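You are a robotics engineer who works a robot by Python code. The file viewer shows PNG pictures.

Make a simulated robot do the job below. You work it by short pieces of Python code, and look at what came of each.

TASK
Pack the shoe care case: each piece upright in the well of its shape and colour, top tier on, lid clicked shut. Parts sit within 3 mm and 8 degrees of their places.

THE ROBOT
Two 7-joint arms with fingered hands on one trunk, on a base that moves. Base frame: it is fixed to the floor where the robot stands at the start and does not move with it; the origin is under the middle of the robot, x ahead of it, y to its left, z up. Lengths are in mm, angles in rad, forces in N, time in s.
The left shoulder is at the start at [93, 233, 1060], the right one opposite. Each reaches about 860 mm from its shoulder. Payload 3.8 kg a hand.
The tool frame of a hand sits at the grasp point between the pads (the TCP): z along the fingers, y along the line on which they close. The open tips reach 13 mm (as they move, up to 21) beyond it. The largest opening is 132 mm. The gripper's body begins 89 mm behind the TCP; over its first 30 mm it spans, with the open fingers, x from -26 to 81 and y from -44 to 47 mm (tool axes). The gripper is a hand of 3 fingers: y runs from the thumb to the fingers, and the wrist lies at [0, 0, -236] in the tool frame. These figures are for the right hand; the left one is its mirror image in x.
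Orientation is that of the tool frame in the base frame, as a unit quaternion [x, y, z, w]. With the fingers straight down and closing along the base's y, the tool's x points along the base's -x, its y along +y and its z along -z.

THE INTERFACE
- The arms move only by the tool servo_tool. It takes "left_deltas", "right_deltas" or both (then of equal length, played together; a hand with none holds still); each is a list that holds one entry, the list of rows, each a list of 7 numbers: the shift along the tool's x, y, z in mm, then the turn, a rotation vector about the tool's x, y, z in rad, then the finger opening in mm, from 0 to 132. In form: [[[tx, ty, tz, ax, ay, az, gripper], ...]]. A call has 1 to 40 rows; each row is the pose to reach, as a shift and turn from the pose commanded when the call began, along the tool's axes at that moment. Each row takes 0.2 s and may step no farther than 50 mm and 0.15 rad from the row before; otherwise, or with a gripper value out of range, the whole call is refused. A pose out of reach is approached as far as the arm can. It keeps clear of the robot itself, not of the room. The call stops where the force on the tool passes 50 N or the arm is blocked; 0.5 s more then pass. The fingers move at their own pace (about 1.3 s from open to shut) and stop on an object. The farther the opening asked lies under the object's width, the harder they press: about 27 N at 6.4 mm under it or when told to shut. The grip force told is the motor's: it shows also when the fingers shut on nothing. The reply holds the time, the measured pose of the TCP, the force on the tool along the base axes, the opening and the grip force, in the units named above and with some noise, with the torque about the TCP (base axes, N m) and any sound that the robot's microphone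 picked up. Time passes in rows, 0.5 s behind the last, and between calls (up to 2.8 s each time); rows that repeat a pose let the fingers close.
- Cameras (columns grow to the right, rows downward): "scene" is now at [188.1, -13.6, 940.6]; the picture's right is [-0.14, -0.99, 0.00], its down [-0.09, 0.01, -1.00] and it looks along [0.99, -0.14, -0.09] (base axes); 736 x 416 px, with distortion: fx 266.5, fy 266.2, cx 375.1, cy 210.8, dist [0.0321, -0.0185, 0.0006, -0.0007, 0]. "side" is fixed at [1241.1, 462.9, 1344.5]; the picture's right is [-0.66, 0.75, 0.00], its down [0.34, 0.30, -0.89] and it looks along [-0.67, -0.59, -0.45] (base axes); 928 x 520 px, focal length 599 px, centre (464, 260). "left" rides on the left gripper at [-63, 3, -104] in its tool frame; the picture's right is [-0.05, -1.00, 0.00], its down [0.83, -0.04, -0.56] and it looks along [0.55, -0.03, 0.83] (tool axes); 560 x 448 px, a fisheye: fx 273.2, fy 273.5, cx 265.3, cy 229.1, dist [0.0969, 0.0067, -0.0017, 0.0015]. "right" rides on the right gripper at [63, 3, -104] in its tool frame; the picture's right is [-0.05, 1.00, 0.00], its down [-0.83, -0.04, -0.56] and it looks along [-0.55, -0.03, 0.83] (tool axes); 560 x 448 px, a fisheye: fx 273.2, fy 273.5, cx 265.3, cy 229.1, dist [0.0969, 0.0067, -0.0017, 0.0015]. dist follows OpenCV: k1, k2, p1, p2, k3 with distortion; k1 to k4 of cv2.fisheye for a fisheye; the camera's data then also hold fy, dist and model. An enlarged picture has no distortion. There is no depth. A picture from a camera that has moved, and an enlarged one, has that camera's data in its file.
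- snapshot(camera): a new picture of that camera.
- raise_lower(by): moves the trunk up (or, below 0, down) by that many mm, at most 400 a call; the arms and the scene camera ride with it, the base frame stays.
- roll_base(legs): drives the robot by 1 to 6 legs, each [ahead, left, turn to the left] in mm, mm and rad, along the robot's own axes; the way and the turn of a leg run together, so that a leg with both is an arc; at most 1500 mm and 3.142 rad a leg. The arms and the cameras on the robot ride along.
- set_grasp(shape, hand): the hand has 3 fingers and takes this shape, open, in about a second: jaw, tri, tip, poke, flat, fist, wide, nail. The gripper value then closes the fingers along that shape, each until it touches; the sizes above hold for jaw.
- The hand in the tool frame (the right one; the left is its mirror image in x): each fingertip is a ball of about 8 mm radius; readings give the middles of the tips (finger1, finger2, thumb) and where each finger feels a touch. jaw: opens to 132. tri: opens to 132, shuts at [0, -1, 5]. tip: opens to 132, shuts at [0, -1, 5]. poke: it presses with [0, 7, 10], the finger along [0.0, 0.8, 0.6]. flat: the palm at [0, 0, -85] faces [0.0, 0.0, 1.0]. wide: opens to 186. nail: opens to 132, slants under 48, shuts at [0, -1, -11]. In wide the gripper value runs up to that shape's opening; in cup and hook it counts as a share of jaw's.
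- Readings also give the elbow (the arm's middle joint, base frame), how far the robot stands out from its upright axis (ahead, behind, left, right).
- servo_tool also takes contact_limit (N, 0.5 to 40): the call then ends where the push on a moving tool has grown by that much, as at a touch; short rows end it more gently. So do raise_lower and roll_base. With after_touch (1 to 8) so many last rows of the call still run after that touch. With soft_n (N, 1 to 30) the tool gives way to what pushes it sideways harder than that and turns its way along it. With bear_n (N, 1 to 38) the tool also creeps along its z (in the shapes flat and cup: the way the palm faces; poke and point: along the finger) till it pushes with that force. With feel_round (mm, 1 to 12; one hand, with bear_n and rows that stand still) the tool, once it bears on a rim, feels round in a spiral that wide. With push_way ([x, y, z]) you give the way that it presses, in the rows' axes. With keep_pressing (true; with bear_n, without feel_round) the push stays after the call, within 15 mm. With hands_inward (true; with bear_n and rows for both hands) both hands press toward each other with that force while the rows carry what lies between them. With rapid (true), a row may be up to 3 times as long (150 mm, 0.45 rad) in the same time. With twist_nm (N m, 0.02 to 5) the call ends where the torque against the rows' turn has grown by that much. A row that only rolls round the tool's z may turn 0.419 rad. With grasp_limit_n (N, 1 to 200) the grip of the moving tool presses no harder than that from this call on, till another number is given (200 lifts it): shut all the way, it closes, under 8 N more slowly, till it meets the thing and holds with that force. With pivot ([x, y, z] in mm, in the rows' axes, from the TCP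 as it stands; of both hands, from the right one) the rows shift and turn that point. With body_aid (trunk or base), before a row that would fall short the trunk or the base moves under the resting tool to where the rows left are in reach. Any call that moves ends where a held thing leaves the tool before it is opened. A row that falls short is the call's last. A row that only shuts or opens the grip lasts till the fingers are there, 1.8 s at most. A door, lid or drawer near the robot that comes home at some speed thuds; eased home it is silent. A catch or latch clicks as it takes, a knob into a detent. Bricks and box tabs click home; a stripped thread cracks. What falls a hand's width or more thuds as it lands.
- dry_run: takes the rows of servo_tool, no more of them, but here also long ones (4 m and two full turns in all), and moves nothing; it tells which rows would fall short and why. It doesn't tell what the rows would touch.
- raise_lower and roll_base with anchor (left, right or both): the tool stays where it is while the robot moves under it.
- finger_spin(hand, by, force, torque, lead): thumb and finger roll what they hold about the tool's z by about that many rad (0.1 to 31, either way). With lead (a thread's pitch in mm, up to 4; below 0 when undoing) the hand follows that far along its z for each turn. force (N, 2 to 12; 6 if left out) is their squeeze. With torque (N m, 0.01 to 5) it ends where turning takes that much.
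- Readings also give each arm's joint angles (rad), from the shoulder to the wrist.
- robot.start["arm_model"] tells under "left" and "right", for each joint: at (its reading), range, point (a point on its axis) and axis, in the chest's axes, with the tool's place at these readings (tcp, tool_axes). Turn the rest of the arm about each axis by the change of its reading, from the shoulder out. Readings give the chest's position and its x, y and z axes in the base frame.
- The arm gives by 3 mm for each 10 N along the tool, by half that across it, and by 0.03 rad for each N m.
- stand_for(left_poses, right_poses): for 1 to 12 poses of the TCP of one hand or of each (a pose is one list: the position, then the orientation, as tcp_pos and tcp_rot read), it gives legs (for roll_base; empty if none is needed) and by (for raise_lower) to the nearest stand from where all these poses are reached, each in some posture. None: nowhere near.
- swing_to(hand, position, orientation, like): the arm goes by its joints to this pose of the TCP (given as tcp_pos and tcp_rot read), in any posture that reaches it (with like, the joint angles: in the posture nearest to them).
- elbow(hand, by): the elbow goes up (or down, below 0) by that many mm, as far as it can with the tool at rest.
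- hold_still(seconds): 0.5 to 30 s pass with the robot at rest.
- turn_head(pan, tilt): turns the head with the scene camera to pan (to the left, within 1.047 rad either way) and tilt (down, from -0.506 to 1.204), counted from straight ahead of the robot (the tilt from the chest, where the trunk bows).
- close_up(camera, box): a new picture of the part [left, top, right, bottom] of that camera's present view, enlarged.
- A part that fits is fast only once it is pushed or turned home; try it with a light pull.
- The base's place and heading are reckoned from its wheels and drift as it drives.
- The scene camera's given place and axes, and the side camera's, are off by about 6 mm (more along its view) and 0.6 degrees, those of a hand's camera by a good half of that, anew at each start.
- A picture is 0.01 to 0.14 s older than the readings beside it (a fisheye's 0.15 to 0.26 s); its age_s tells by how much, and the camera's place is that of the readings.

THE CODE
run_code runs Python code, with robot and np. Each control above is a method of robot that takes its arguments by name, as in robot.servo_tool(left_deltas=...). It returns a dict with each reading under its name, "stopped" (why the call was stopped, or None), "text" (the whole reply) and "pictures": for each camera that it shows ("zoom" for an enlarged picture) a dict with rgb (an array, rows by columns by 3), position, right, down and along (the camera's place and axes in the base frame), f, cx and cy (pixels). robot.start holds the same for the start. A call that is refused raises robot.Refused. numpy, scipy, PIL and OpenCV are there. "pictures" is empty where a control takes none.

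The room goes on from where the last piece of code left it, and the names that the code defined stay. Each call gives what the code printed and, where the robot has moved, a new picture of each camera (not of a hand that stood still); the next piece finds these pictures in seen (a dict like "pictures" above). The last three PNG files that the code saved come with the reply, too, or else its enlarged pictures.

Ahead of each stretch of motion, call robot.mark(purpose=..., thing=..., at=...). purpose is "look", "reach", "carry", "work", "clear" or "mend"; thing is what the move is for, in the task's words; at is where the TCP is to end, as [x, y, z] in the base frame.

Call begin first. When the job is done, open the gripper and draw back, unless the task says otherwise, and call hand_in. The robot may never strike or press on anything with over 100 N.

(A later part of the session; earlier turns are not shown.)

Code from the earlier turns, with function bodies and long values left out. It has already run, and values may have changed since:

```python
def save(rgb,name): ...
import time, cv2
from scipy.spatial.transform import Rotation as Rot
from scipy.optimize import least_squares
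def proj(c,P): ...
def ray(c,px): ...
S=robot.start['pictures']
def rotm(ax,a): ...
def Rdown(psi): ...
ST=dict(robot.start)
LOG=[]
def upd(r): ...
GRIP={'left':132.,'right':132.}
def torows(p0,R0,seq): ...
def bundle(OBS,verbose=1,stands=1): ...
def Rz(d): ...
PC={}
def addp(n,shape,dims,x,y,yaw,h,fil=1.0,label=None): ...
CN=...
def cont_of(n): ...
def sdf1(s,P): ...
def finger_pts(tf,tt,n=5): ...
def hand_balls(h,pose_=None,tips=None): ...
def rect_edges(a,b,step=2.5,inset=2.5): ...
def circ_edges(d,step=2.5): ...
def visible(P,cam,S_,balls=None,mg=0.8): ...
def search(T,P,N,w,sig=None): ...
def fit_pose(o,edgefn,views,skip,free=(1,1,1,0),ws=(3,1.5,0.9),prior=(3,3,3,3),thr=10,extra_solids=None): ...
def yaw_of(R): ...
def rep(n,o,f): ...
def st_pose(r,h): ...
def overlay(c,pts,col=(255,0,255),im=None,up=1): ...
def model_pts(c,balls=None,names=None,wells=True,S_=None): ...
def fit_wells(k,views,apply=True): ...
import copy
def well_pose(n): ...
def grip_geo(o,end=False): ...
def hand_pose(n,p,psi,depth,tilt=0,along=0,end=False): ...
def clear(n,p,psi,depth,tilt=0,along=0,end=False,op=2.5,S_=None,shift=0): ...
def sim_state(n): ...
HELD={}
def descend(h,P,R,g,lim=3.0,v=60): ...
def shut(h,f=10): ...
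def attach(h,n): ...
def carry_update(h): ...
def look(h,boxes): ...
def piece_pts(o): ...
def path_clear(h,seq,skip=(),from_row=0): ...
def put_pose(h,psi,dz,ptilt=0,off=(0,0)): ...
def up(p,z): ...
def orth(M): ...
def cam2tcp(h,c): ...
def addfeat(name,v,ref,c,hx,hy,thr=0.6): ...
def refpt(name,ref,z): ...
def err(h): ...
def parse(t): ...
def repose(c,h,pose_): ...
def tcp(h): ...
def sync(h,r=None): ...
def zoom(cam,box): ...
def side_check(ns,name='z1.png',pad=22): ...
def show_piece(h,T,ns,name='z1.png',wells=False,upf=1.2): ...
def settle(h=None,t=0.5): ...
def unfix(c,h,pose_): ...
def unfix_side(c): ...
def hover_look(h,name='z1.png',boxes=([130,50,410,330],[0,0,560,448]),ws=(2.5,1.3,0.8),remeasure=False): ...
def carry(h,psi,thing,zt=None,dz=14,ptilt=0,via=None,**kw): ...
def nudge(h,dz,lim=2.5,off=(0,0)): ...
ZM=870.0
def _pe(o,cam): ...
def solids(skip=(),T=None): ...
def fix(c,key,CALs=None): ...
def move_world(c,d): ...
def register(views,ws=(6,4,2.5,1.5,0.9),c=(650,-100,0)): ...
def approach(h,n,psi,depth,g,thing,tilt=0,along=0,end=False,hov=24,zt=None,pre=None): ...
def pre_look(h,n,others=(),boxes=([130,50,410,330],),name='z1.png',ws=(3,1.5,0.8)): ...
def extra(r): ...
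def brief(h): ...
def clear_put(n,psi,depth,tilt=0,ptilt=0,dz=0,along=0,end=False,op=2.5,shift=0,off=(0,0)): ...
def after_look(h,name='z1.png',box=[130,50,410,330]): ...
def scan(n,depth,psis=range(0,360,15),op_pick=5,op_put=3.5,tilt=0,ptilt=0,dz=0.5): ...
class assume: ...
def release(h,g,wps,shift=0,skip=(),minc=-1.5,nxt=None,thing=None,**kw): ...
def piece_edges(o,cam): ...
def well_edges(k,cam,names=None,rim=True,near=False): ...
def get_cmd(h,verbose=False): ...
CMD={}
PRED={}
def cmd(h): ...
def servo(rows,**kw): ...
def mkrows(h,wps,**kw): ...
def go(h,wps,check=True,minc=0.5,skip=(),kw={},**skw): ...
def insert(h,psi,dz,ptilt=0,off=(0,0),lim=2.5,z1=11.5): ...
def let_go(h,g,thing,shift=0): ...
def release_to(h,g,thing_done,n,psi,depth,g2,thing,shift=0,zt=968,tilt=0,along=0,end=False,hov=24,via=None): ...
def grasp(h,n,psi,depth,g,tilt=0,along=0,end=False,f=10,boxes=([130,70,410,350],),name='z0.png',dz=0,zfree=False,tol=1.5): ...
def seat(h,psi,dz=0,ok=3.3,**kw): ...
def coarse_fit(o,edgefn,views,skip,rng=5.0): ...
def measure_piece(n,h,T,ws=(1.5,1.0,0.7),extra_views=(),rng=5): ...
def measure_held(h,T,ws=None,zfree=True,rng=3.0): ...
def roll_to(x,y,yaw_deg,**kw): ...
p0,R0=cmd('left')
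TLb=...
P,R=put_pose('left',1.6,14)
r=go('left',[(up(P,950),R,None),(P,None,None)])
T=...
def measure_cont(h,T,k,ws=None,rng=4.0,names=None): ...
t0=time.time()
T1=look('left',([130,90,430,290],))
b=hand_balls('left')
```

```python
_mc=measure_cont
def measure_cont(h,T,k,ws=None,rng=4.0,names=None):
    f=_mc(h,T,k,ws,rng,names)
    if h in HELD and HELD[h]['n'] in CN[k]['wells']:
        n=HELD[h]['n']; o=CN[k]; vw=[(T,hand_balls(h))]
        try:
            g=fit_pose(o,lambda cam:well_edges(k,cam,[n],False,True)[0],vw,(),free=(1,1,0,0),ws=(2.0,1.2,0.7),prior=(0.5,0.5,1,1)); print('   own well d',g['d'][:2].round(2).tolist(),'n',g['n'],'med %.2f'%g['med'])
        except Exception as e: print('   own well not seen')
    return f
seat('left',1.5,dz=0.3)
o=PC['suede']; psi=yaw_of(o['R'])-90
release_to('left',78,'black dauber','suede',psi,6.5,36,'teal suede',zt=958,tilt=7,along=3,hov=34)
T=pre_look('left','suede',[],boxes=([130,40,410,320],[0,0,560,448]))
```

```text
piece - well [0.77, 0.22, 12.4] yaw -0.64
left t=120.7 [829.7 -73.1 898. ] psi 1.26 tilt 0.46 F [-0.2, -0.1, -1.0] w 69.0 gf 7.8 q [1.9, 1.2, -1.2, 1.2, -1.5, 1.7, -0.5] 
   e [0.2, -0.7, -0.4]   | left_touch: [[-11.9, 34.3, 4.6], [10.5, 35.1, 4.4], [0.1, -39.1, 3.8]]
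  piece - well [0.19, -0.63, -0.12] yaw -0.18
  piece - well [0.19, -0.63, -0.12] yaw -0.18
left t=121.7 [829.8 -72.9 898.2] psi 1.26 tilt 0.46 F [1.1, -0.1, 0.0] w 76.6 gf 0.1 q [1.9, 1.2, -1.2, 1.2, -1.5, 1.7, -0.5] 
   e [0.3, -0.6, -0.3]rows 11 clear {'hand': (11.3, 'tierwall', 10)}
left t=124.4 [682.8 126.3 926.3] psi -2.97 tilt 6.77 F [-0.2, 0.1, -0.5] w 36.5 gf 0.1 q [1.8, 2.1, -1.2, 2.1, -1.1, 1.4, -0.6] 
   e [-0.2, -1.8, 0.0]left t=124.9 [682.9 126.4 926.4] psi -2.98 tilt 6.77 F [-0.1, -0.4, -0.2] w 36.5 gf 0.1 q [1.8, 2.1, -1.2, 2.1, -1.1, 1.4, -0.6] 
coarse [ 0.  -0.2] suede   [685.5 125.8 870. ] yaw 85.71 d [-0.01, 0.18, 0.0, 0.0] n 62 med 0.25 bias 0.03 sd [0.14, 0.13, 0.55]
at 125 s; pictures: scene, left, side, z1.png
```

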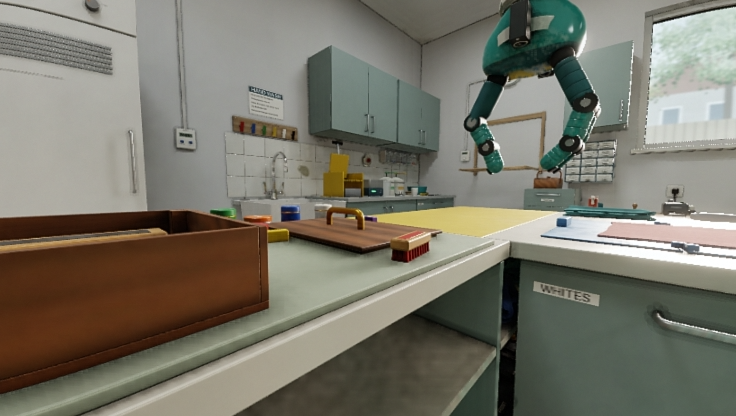

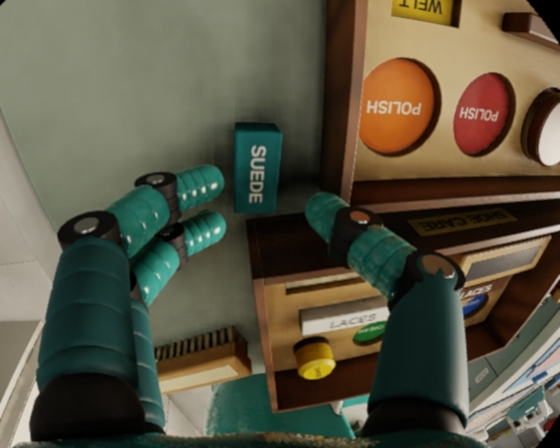

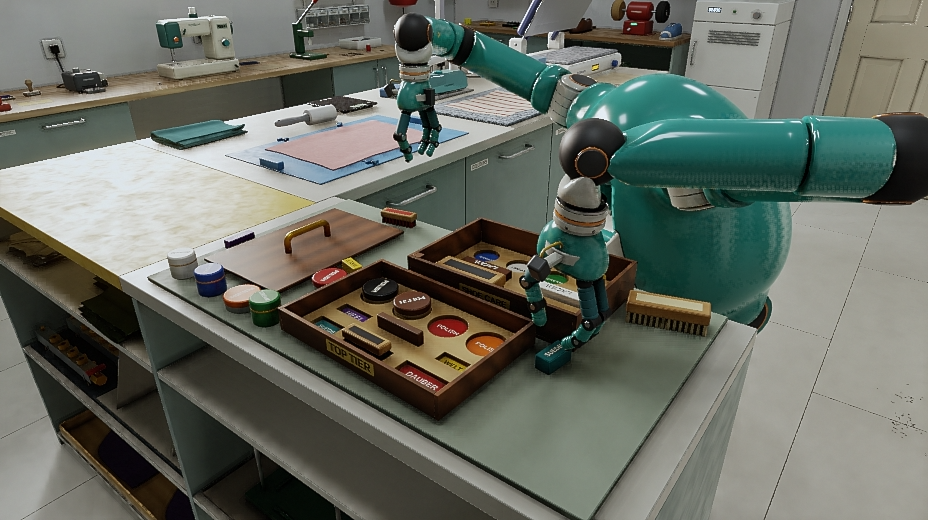

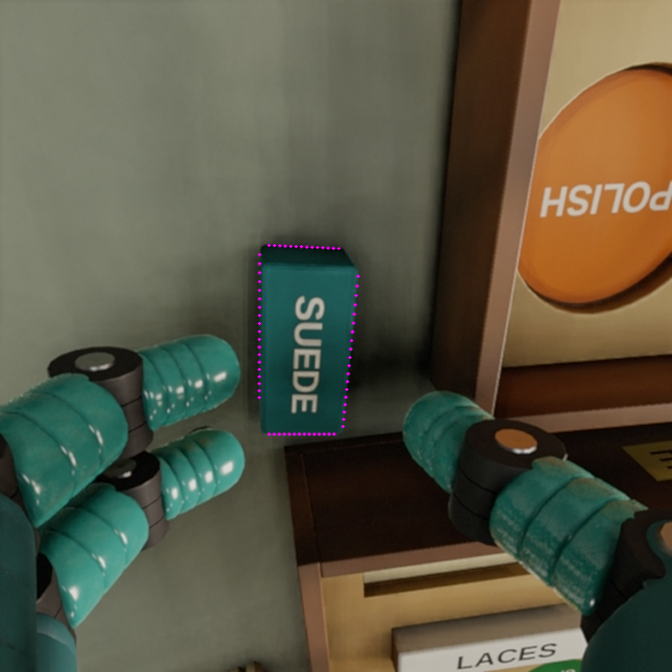

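```python
f=fit_pose(CN['tier'],lambda cam:(lambda E,g:E[g=='rim'])(*well_edges('tier',cam,None,True)),[(T,hand_balls('left'))],(),ws=(3,2,1),prior=(3,3,0.2,1)); rep('rim',CN['tier'],f)
o=PC['suede']; psi=yaw_of(o['R'])-90
print(clear('suede',o['p'],psi,6.5,7,3,op=3.8,shift=1))
o['p']=o['p']+1.0*Rdown(psi)[:,1]
T=grasp('left','suede',psi,6.5,31.5,tilt=7,along=3,f=9,boxes=([170,100,370,300],),name='z1.png')
```

```text
rim     [772.7 -61.5 869.9] yaw 1.49 d [2.82, 0.27, -0.01, 0.0] n 254 med 0.32 bias -0.01 sd [0.07, 0.07, 0.05]
{'f': (25.4, 'casewall'), 't': (1.6, 'tierwall'), 'fZ': (4.7, 'mat'), 'tZ': (10.5, 'mat')}
target [682.6 128.  890.7] {'f': (25.3, 'casewall'), 't': (1.6, 'tierwall'), 'fZ': (4.7, 'mat'), 'tZ': (10.5, 'mat')}
left t=127.1 [683.4 128.5 893.4] psi -3.90 tilt 7.00 F [-0.4, 2.0, 0.4] w 32.9 gf 0.0 q [1.7, 2.1, -1.2, 2.1, -1.2, 1.3, -0.6] STOP: stopped in row 5 (left hand): the force on the tool changed by as much as was asked; the c
   | left_touch: [-, -, [-1.2, -42.9, -12.1]]
Traceback (most recent call last):
  File "code71", line 6, in <module>
    T=grasp('left','suede',psi,6.5,31.5,tilt=7,along=3,f=9,boxes=([170,100,370,300],),name='z1.png')
  File "code60", line 6, in grasp
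    if r['stopped']: raise Exception('touch on the way down')
                     ^^^^^^^^^^^^^^^^^^^^^^^^^^^^^^^^^^^^^^^^
Exception: touch on the way down
at 127 s; pictures: scene, left, side
```

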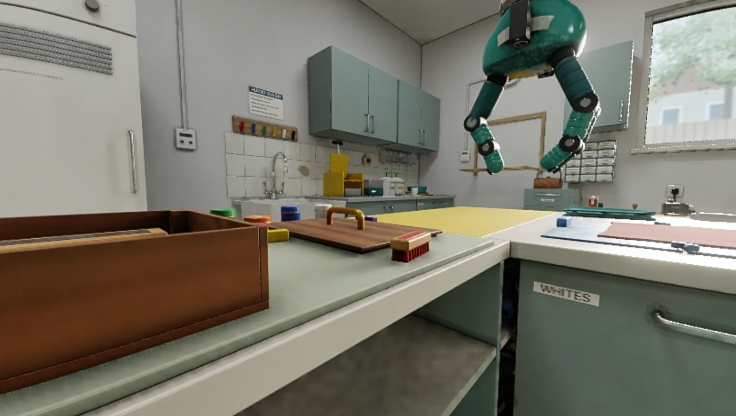

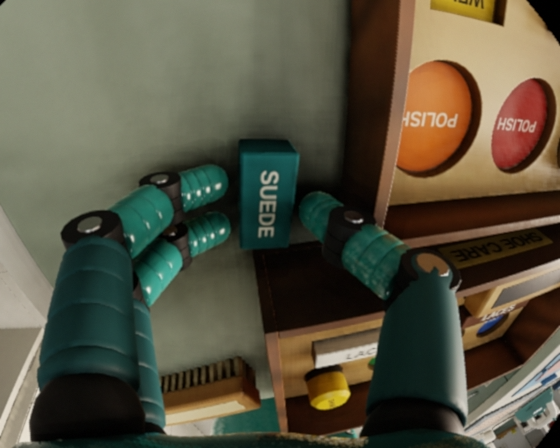

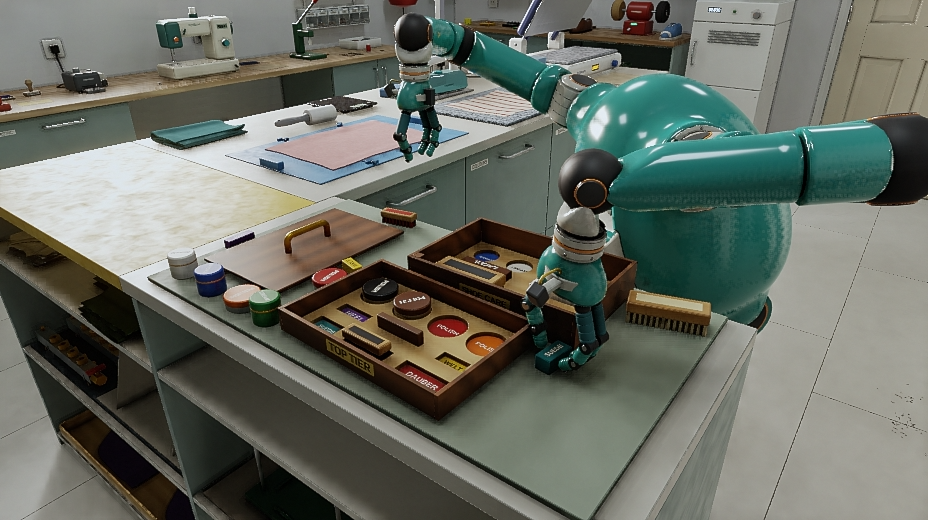

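```python
_fp=finger_pts
def finger_pts(tf,tt,n=5):
    F,lab=_fp(tf,tt,n)
    for i,l in enumerate(lab):
        if l=='t1': F[i,3]+=1.7
        if l=='t0': F[i,3]+=1.7*(5-F[i,2])/20
    return F,lab
p0,R0=cmd('left'); p1=tcp('left')[0]+[0,2.0,-2.8]
rows=torows(p0,R0,[(p1,R0,31.5)]+[(p1,R0,0.)]*3); servo({'left':rows},grasp_limit_n=9); print(ST['left_fingertips'])
o['p']=o['p']+[0,1.5,0]; attach('left','suede'); T=look('left',([170,100,370,300],)); measure_held('left',T); show_piece('left',T,['suede'],upf=1.0)
print('depth',o['p'][2]+o['h']-tcp('left')[0][2]+4.7)
for pt in(3,5,7): print(pt,clear_put('suede',91.5,6.5,7,pt,dz=1.2+12*np.sin(np.radians(pt)),along=3,op=3,shift=1))
```

```text
left t=128.6 [683.3 129.7 888.2] psi -4.02 tilt 7.01 F [0.3, 0.0, -0.1] w 22.1 gf 8.5 q [1.7, 2.1, -1.2, 2.1, -1.2, 1.3, -0.6] 
   e [-0.1, -0.8, -2.4]   | left_touch: [[-11.7, 12.1, 5.4], [11.9, 11.4, 5.6], [0.0, -12.1, 2.3]]
[[-12.0, 18.1, 4.6], [11.8, 17.7, 5.0], [0.0, -18.2, 4.8]]
suede   [687.9 129.4 871.4] yaw 85.49 d [-0.22, -0.12, -0.14, -0.12] n 42 med 0.07 bias -0.01 sd [0.21, 0.16, 0.46, 0.36]
  score 0.76 in tool [-4.68, 2.12, 16.68] rel yaw -89.50
depth 10.180730061804478
3 {'f': (19.9, 'tierwall'), 't': (1.5, 'tierwall'), 'fZ': (-0.7, 'tierinsert'), 'tZ': (7.0, 'tierinsert')}
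5 {'f': (19.9, 'tierwall'), 't': (3.2, 'tierwall'), 'fZ': (-1.1, 'tierinsert'), 'tZ': (8.1, 'tierinsert')}
7 {'f': (19.9, 'tierwall'), 't': (4.7, 'tierwall'), 'fZ': (-1.6, 'tierinsert'), 'tZ': (9.2, 'tierinsert')}
at 129 s; pictures: scene, left, side, z1.png
```

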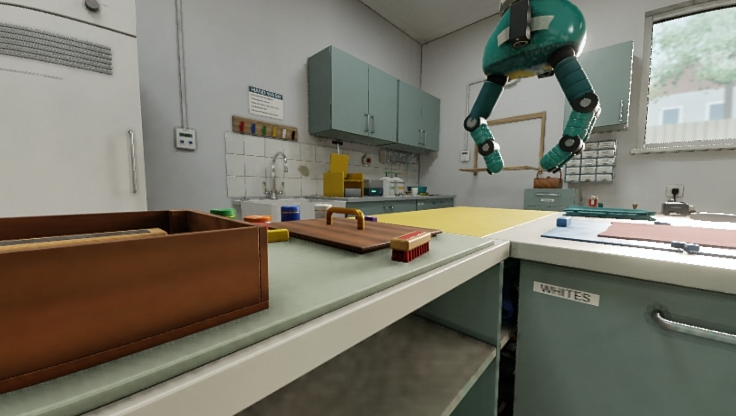

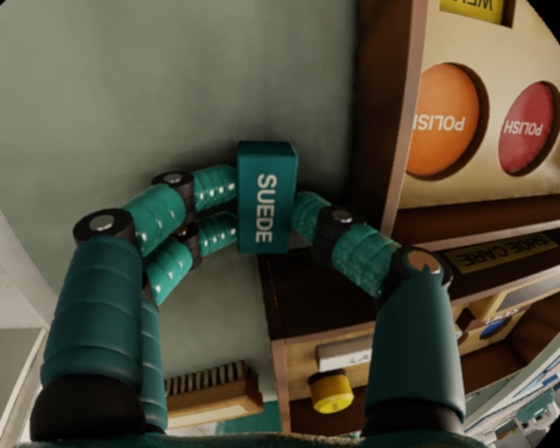

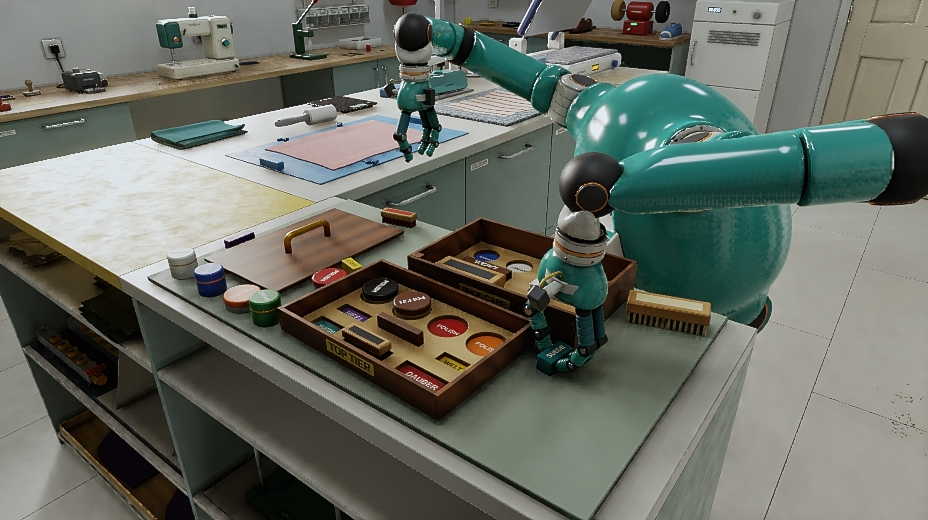

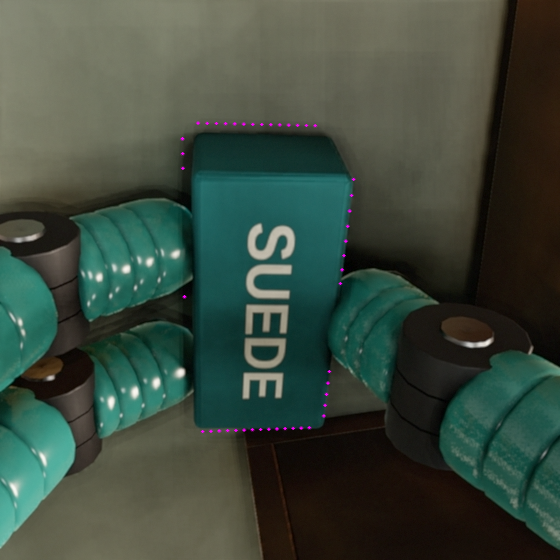

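```python
def manual_fit(n,c,picks,free=(1,1,1,1,0,0),prior=(3,3,1.0,3,2,2)):
    """picks: list of (u,v, edge) with edge=(axis 'x'|'y', sign, 'top'|'bot'); silhouette of the filleted edge"""
    o=PC[n]; p0,R0=o['p'].copy(),o['R'].copy(); f=o['fil']; free=np.array(free,bool)
    def pose_(x):
        d=np.zeros(6); d[free]=x; return p0+d[:3],R0@Rot.from_rotvec(np.radians([d[4],d[5],d[3]])).as_matrix()
    def res(x):
        p,R=pose_(x); r=[]
        for u,v,(a,s,t) in picks:
            i='xy'.index(a); q=np.zeros(3); q[i]=s*(o['dims'][i]/2-f); q[2]=o['h']-f if t=='top' else f; ax=np.zeros(3); ax[1-i]=1
            d=ray(c,np.array([u,v],float)); m=np.cross(R@ax,d); m/=np.linalg.norm(m); out=np.zeros(3); out[i]=s
            if m@(R@out)<0: m=-m
            r.append(((c['position']-(p+R@q))@m-f)/0.15)
        return np.r_[r,x/np.array(prior)[free]]
    s=least_squares(res,np.zeros(free.sum())); o['p'],o['R']=pose_(s.x); print('manual',s.x.round(2).tolist(),'res',(res(s.x)[:len(picks)]*0.15).round(2).tolist())
o=PC['suede']; o['p'][2]=ZM; o['fil']=1.5; print(o['R'].T@(T[0]['position']-o['p']))
pk=[(215,132,('y',1,'bot')),(320,134.5,('y',1,'bot')),(191,185,('x',-1,'top')),(193,300,('x',-1,'top')),(194,415,('x',-1,'top')),(351,190,('x',1,'top')),(344,260,('x',1,'top')),(327,410,('x',1,'top')),(210,429,('y',-1,'top')),(310,428,('y',-1,'top'))]
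print(o['R'][:,1], o['R'][:,0])
```

```text
[ 14.2 -54.5 118.8]
[-1.   0.1 -0. ] [ 0.1  1.  -0. ]
at 129 s; pictures: none, as the robot has not moved
```

```python
pk2=[(u,v,(a,-s,t)) for u,v,(a,s,t) in pk]
o0=copy.deepcopy(o); manual_fit('suede',T[0],pk2,prior=(3,3,2.5,3,2,2)); print(o['p'],yaw_of(o['R']))
attach('left','suede'); print(HELD['left']['p']); show_piece('left',T,['suede'],upf=1.0)
```

```text
manual [-2.91, -0.95, -1.8, 0.43] res [0.05, -0.14, 0.06, -0.01, 0.08, -0.13, 0.06, 0.22, -0.34, 0.23]
[685.  128.5 868.2] 85.91798750320679
[-1.9  1.4 20. ]
at 129 s; pictures: z1.png
```

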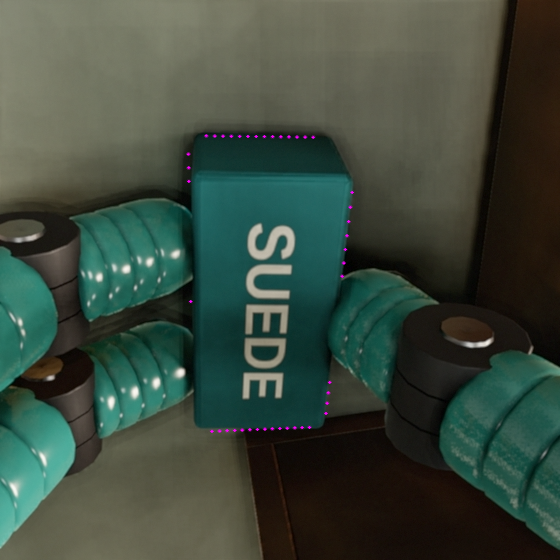

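```python
CN['tier'].update(p=np.array([770.3,-61.6,ZM]),R=Rz(1.5))
r=carry('left',91.5,'teal suede',zt=955,dz=15,ptilt=4,minc=-2)
if not r['stopped']: T=hover_look('left',boxes=([110,40,430,360],[0,0,560,448]))
```

```text
rows 18 clear {'hand': (4.1, 'tierwall', 0), 'piece': (15.0, 'casewall', 0)}
left t=132.7 [ 829.2 -164.   911.3] psi 91.65 tilt 11.28 F [0.5, -0.1, -0.6] w 21.6 gf 9.1 q [2.0, 1.0, -1.2, 1.2, -1.7, 1.7, 1.2] 
   e [-1.0, -1.8, 0.4]   | left_touch: [[-11.9, 12.3, 5.1], [11.5, 12.3, 5.2], [0.1, -12.0, 3.0]]
left t=133.2 [ 829.1 -164.1  911.2] psi 91.65 tilt 11.28 F [1.0, -0.2, -0.5] w 21.6 gf 9.2 q [2.0, 1.0, -1.2, 1.2, -1.7, 1.7, 1.2] 
score 0.21 tier    [772.7 -61.3 870.2] yaw 1.01 d [0.13, 0.38, 0.01, 0.2] n 47 med 0.07 bias -0.00 sd [0.18, 0.11, 0.11, 0.29]
   own well d [-0.21, -0.01] n 18 med 0.10
  piece - well [-2.36, -1.69, 15.13] yaw 0.56
at 133 s; pictures: scene, left, side, z1.png
```

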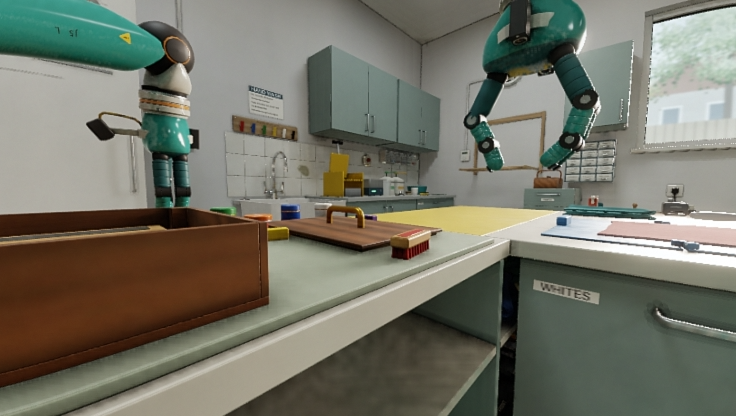

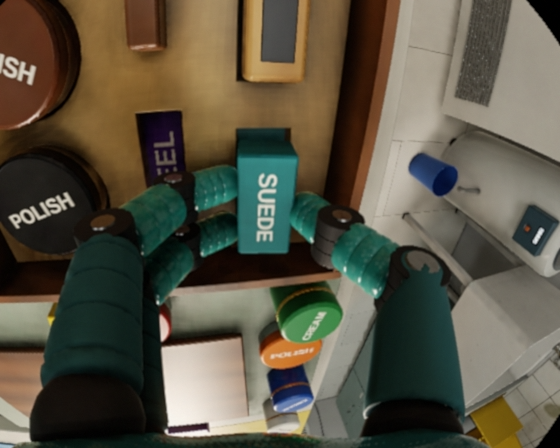

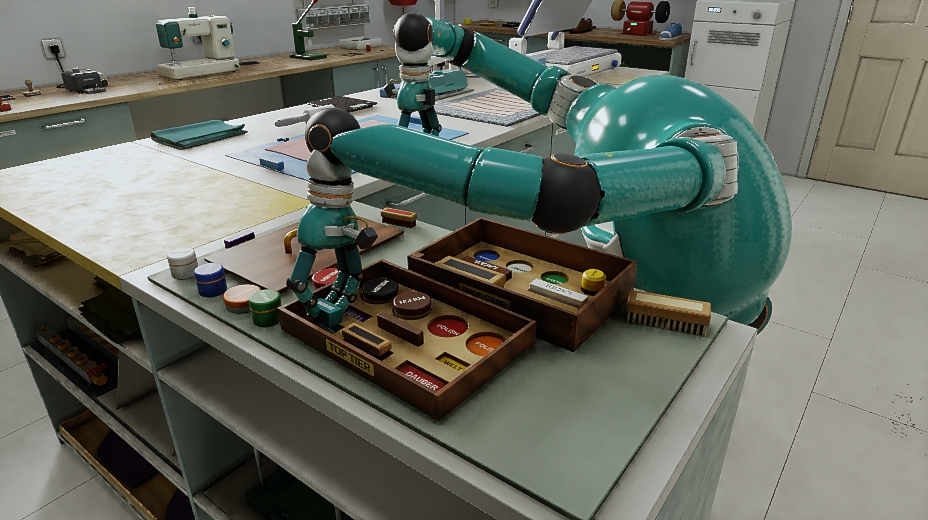

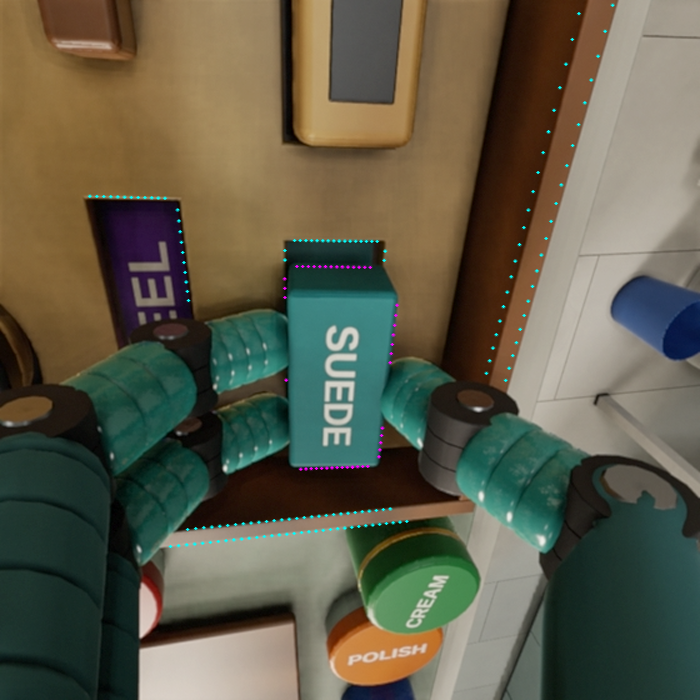

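```python
r=insert('left',91.1,1.0,ptilt=4,off=(-0.5,0)); settle('left'); T=look('left',([170,80,370,280],)); show_piece('left',T,['suede'],wells=True,upf=1.0); err('left')
u,v=proj(fix(S['side'],'side'),well_pose('suede')[0]+[0,0,15]); c=zoom('side',[u-45,v-28,u+45,v+22]); save((255*(np.asarray(c['rgb'])[:,120:-120]/255.)**0.7),'z2.png')
```

```text
piece - well [-2.36, -1.69, 15.13] yaw 0.56
left t=134.9 [ 831.5 -161.2  899.9] psi 91.15 tilt 11.19 F [0.7, 0.5, 0.2] w 21.1 gf 8.7 q [2.0, 1.0, -1.2, 1.2, -1.7, 1.6, 1.2] STOP: stopped in row 5 (left hand): the force on the tool changed by as much as was asked; the c
   | left_touch: [[-12.0, 12.6, 4.7], [11.5, 12.6, 6.7], [-0.6, -12.3, 2.8]]
  piece - well [0.08, 1.19, 3.83] yaw 0.08
left t=135.4 [ 831.5 -161.3  899.9] psi 91.15 tilt 11.19 F [0.2, 1.2, 0.7] w 21.1 gf 8.9 q [2.0, 1.0, -1.2, 1.2, -1.7, 1.6, 1.2] 
  piece - well [0.08, 1.09, 3.83] yaw 0.08
at 135 s; pictures: scene, left, side, z1.png, z2.png
```

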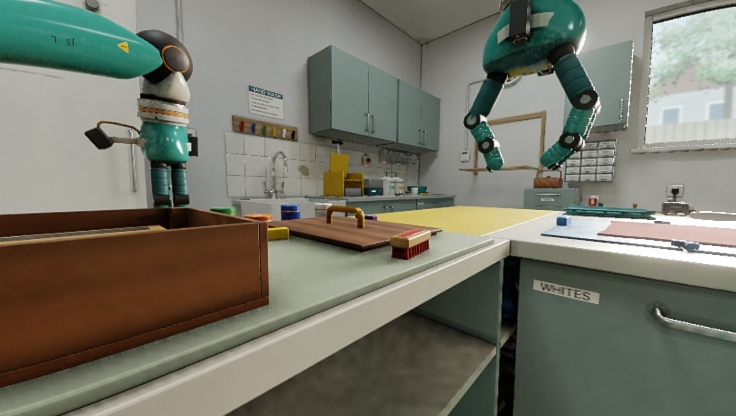

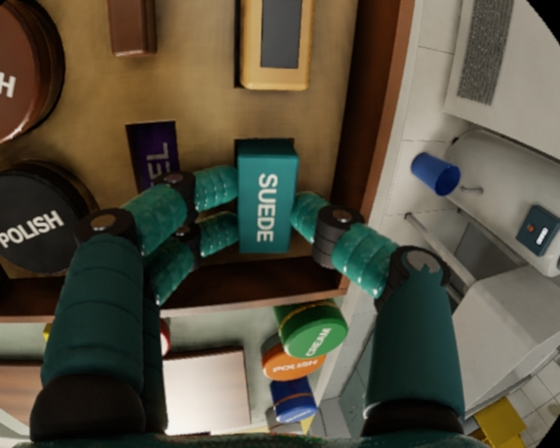

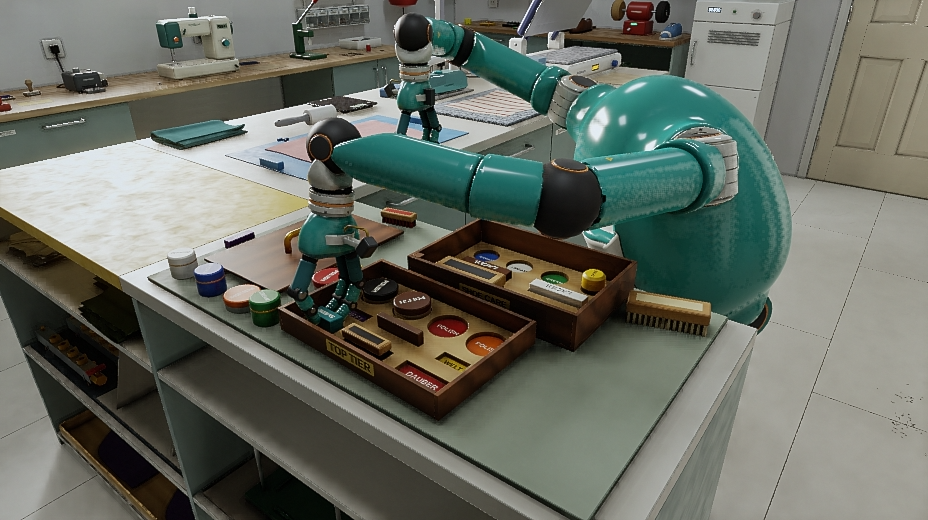

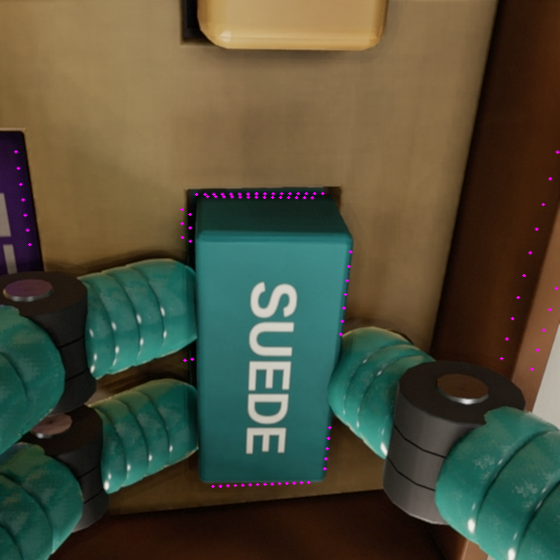

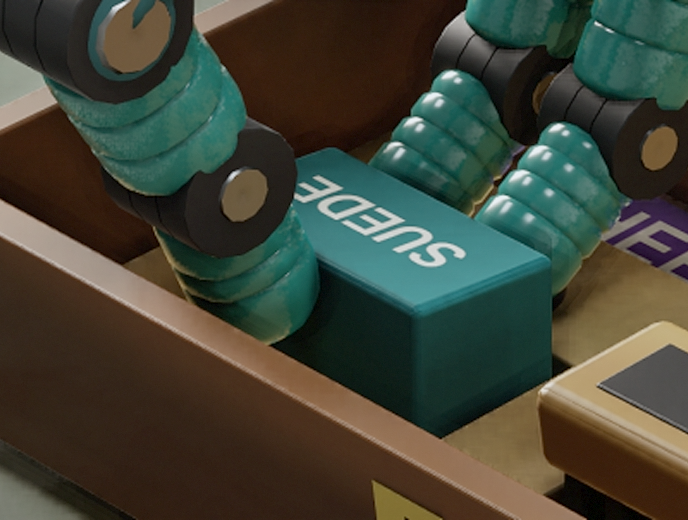

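```python
let_go('left',29.5,'teal suede',shift=0.8)
p1,R1=cmd('left'); robot.mark(purpose="clear",thing="teal suede",at=[589,-120,985])
go('left',[(up(p1,962),None,None),((589,-120,985),Rdown(51),52)],skip=('suede',),minc=-3)
side_check(['suede','bdaub'],name='z0.png')
o=PC['rdaub']; psi=yaw_of(o['R'])+90
for tl,pt in((0,8),(3,6),(4,6),(3,8)): print(tl,pt,clear_put('rdaub',91.3,6.8,tl,pt,dz=1.0+10*np.sin(np.radians(pt)),op=3,shift=1))
go('right',approach('right','rdaub',psi,6.8,36,'red dauber',tilt=2,zt=955))
T=pre_look('right','rdaub',[],boxes=([130,40,410,320],))
```

```text
left t=136.6 [ 831.5 -161.4  900.3] psi 91.15 tilt 11.19 F [1.0, 0.4, 2.7] w 28.6 gf 0.1 q [2.0, 1.0, -1.2, 1.2, -1.7, 1.6, 1.2] 
   e [1.2, 1.3, 1.1]   | left_touch: [[-12.7, 20.3, 13.9], [9.4, 21.1, 14.1], -]
rows 11 clear {'hand': (2.1, 'tierwall', 0)}
left t=139.2 [ 589.1 -120.4  984.8] psi 50.93 tilt 0.16 F [-0.7, 0.5, 0.3] w 51.0 gf 0.0 q [2.2, 1.2, -1.1, 1.9, -1.2, 1.8, 1.2] 
   e [0.1, -0.4, -0.2]0 8 {'f': (25.9, 'handle'), 't': (3.2, 'tierwall'), 'fZ': (3.2, 'tierinsert'), 'tZ': (9.3, 'tierinsert')}
3 6 {'f': (25.8, 'handle'), 't': (2.9, 'tierwall'), 'fZ': (2.5, 'tierinsert'), 'tZ': (9.4, 'tierinsert')}
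4 6 {'f': (25.7, 'handle'), 't': (3.3, 'tierwall'), 'fZ': (2.1, 'tierinsert'), 'tZ': (9.8, 'tierinsert')}
3 8 {'f': (25.7, 'handle'), 't': (4.5, 'tierwall'), 'fZ': (2.0, 'tierinsert'), 'tZ': (10.4, 'tierinsert')}
rows 7 clear {'hand': (14.9, 'rdaub', 6)}
right t=141.0 [ 489.3 -368.   921.6] psi 104.54 tilt 1.75 F [0.5, 0.1, -0.1] w 36.9 gf 0.2 q [2.1, 1.1, -1.3, 1.8, -1.4, 1.6, 0.3] 
   e [0.5, 1.2, 2.3]right t=141.5 [ 489.2 -368.   921.6] psi 104.54 tilt 2.00 F [0.5, -0.4, -0.7] w 36.9 gf 0.1 q [2.1, 1.1, -1.3, 1.8, -1.4, 1.6, 0.3] 
coarse [0.2 0.2] rdaub   [ 490.1 -368.8  870. ] yaw 14.51 d [-0.2, -0.19, -0.01, 0.0] n 132 med 0.08 bias 0.08 sd [0.06, 0.12, 0.17]
at 142 s; pictures: scene, right, left, side, z0.png, z1.png
```

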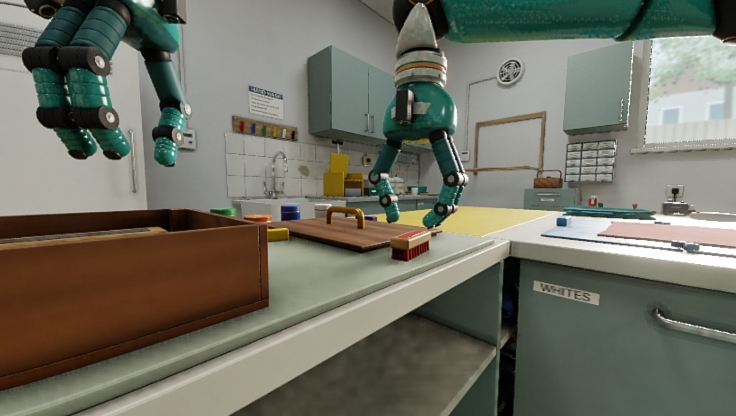

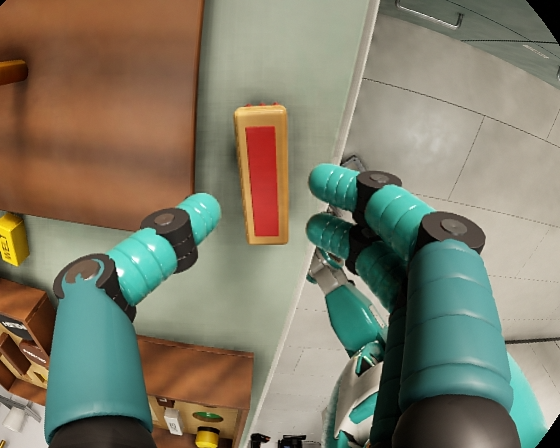

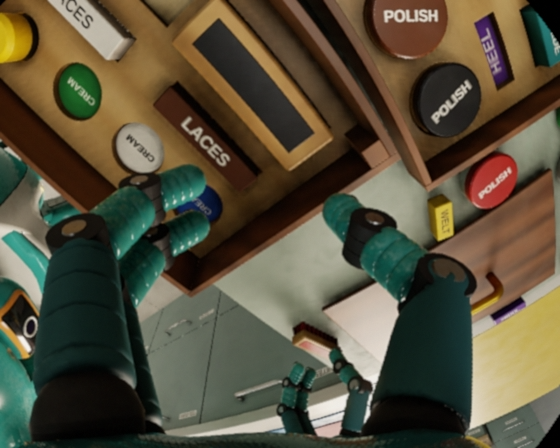

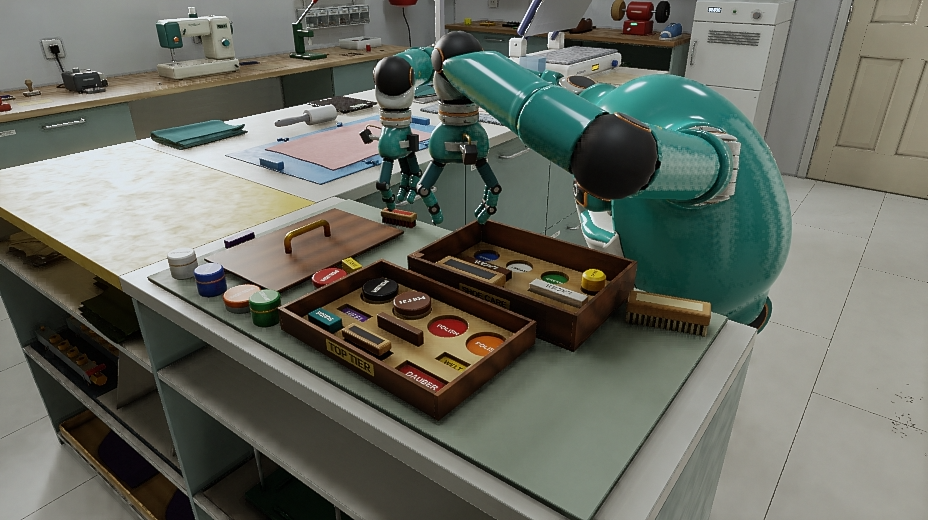

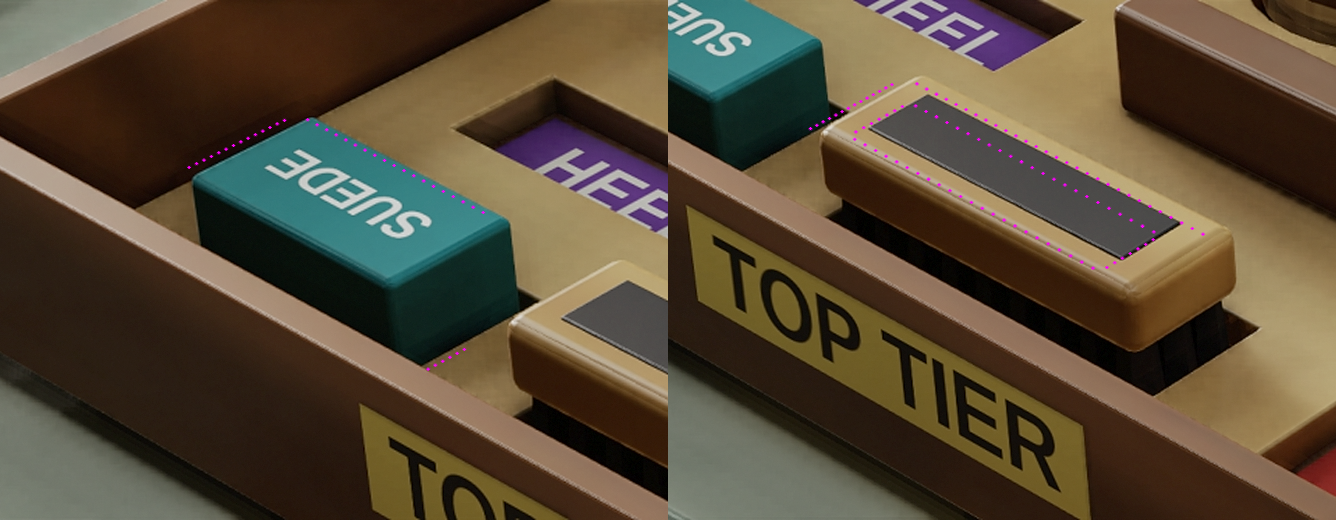

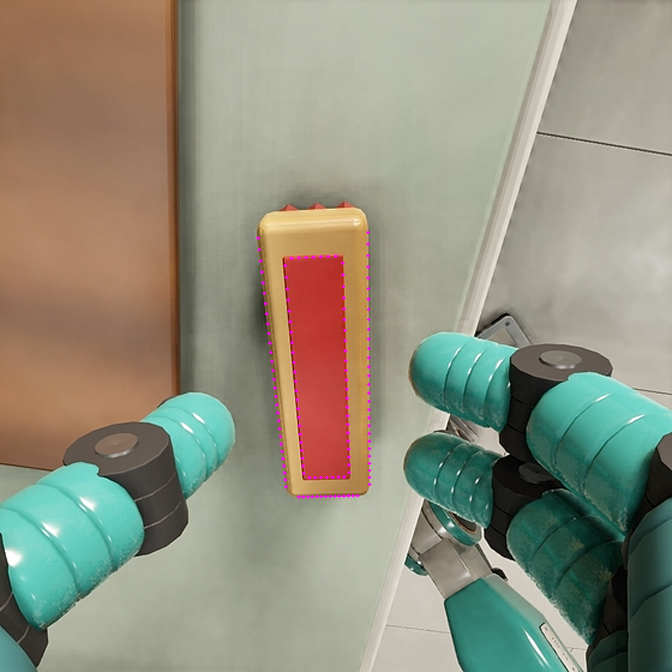

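```python
print(ST['clock'], list(HELD), GRIP)
T=look('right',([130,40,410,320],)); measure_piece('rdaub','right',T)
o=PC['rdaub']
T=grasp('right','rdaub',yaw_of(o['R'])+90,7,36,tilt=2,f=10,boxes=([140,70,400,330],),name='z1.png',tol=2.0)
```

```text
141.5 [] {'left': 52.0, 'right': 36.0}
coarse [0.2 0.2] rdaub   [ 490.1 -368.8  870. ] yaw 14.51 d [-0.2, -0.19, -0.0, 0.0] n 132 med 0.08 bias 0.08 sd [0.06, 0.12, 0.17]
target [ 489.6 -368.9  893.3] {'f': (55.3, 'lid'), 't': (8.9, 'lid'), 'fZ': (9.2, 'mat'), 'tZ': (11.0, 'mat')}
right t=143.1 [ 490.  -369.7  893.9] psi 104.54 tilt 1.91 F [-0.9, 0.6, 0.0] w 36.9 gf 0.1 q [2.1, 1.1, -1.3, 1.8, -1.4, 1.5, 0.3] 
   e [0.4, -0.8, 0.6]right t=144.8 [ 489.9 -369.8  893.9] psi 104.54 tilt 2.00 F [-0.5, -0.3, 0.2] w 22.0 gf 10.0 q [2.1, 1.1, -1.3, 1.8, -1.4, 1.5, 0.3] 
   e [0.3, -0.8, 0.6]   | right_touch: [[10.3, 12.9, 5.3], [-11.4, 12.6, 5.3], [-0.1, -12.1, 3.0]]
   tips [[12.3, 18.1, 4.8], [-12.6, 18.5, 5.8], [-0.1, -17.8, 3.1]]
rdaub   [ 489.8 -371.4  869.9] yaw 15.05 d [-0.06, 0.08, 0.01, -0.07] n 109 med 0.23 bias 0.07 sd [0.08, 0.26, 0.18, 0.32]
  score 0.60 in tool [1.67, 1.3, 23.93] rel yaw 89.49
   depth 6.0
at 145 s; pictures: scene, right, side, z1.png
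```

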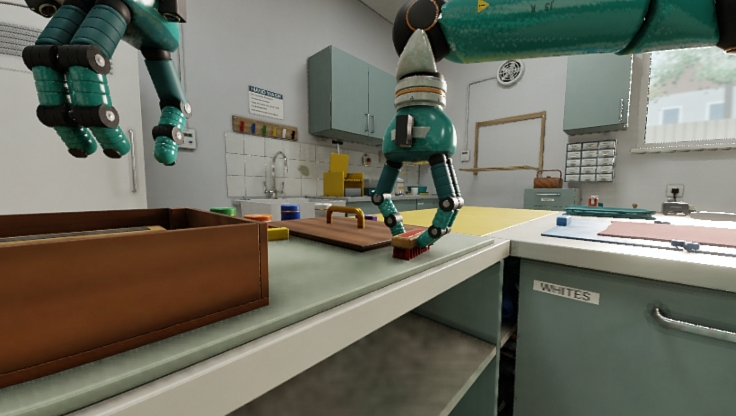

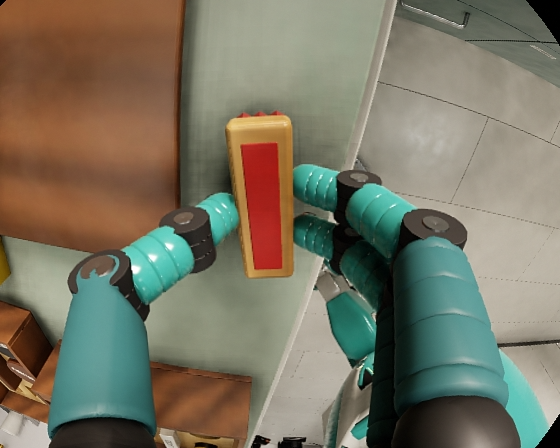

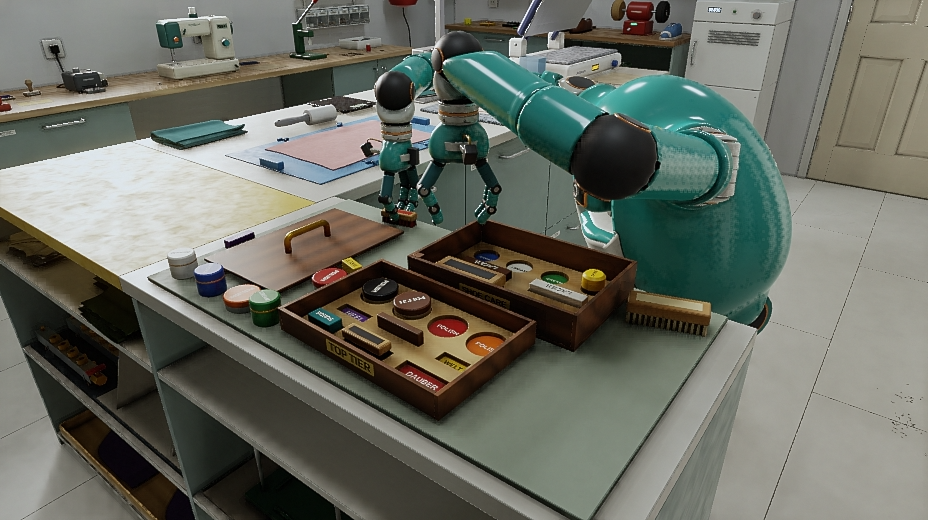

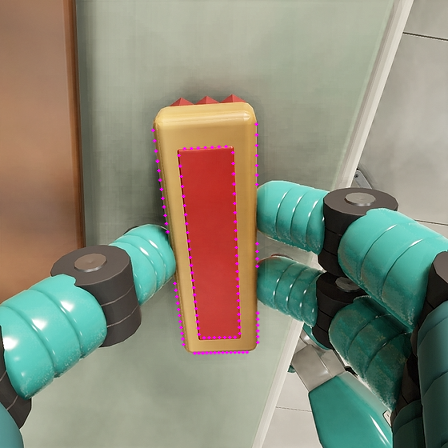

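```python
p0,R0=cmd('right'); robot.mark(purpose="carry",thing="red dauber",at=put_pose('right',91.3,1,6)[0].tolist())
r=go('right',[(up(p0,925),None,None),(up(p0,978)+[12,0,0],Rz(-25)@R0,None)])
if not r['stopped']:
    roll_to(141,-130,25); settle(); carry_update('right')
    TLb=look('left',([110,30,450,370],[0,0,560,448])); TRb=look('right',([90,20,450,380],[0,0,560,448]))
    register([(TLb,hand_balls('left')),(TRb,hand_balls('right'))],ws=(7,5,3,2,1.2,0.8))
    save(np.hstack([overlay(TLb[0],model_pts(TLb[0],hand_balls('left')),up=1.15),overlay(TRb[0],model_pts(TRb[0],hand_balls('right')),up=1.15)]),'z1.png')
```

```text
rows 7 clear {'hand': (14.5, 'lid', 0), 'piece': (21.1, 'lid', 0)}
right t=146.5 [ 501.4 -368.2  979.4] psi 79.54 tilt 1.78 F [-0.2, 0.7, 0.0] w 21.9 gf 10.2 q [2.3, 1.0, -1.3, 1.6, -1.3, 1.7, 0.7] 
   e [-0.2, 0.8, 1.4]   | right_touch: [[10.8, 12.0, 5.2], [-11.6, 12.0, 4.5], [0.2, -12.7, 2.8]]
[143.1, -132.6, 0.45] [180.7, -114.2, 1051.3] None
left t=149.6 [482.2 198.9 986.4] psi 111.60 tilt 0.26 F [0.9, 0.4, 0.3] w 51.0 gf 0.1 q [2.2, 1.2, -1.1, 1.9, -1.2, 1.8, 1.2] 
right t=149.6 [655.4  -0.  980.2] psi 140.12 tilt 1.81 F [-0.1, -0.3, -1.9] w 21.9 gf 10.6 q [2.3, 1.0, -1.3, 1.6, -1.3, 1.7, 0.7] 
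   | right_touch: [[12.0, 12.0, 4.9], [-11.8, 12.7, 5.1], [0.5, -11.7, 2.8]]
register [1.1, -1.85, -0.02] n 1141 med 0.32
at 150 s; pictures: scene, right, left, side, z1.png
```

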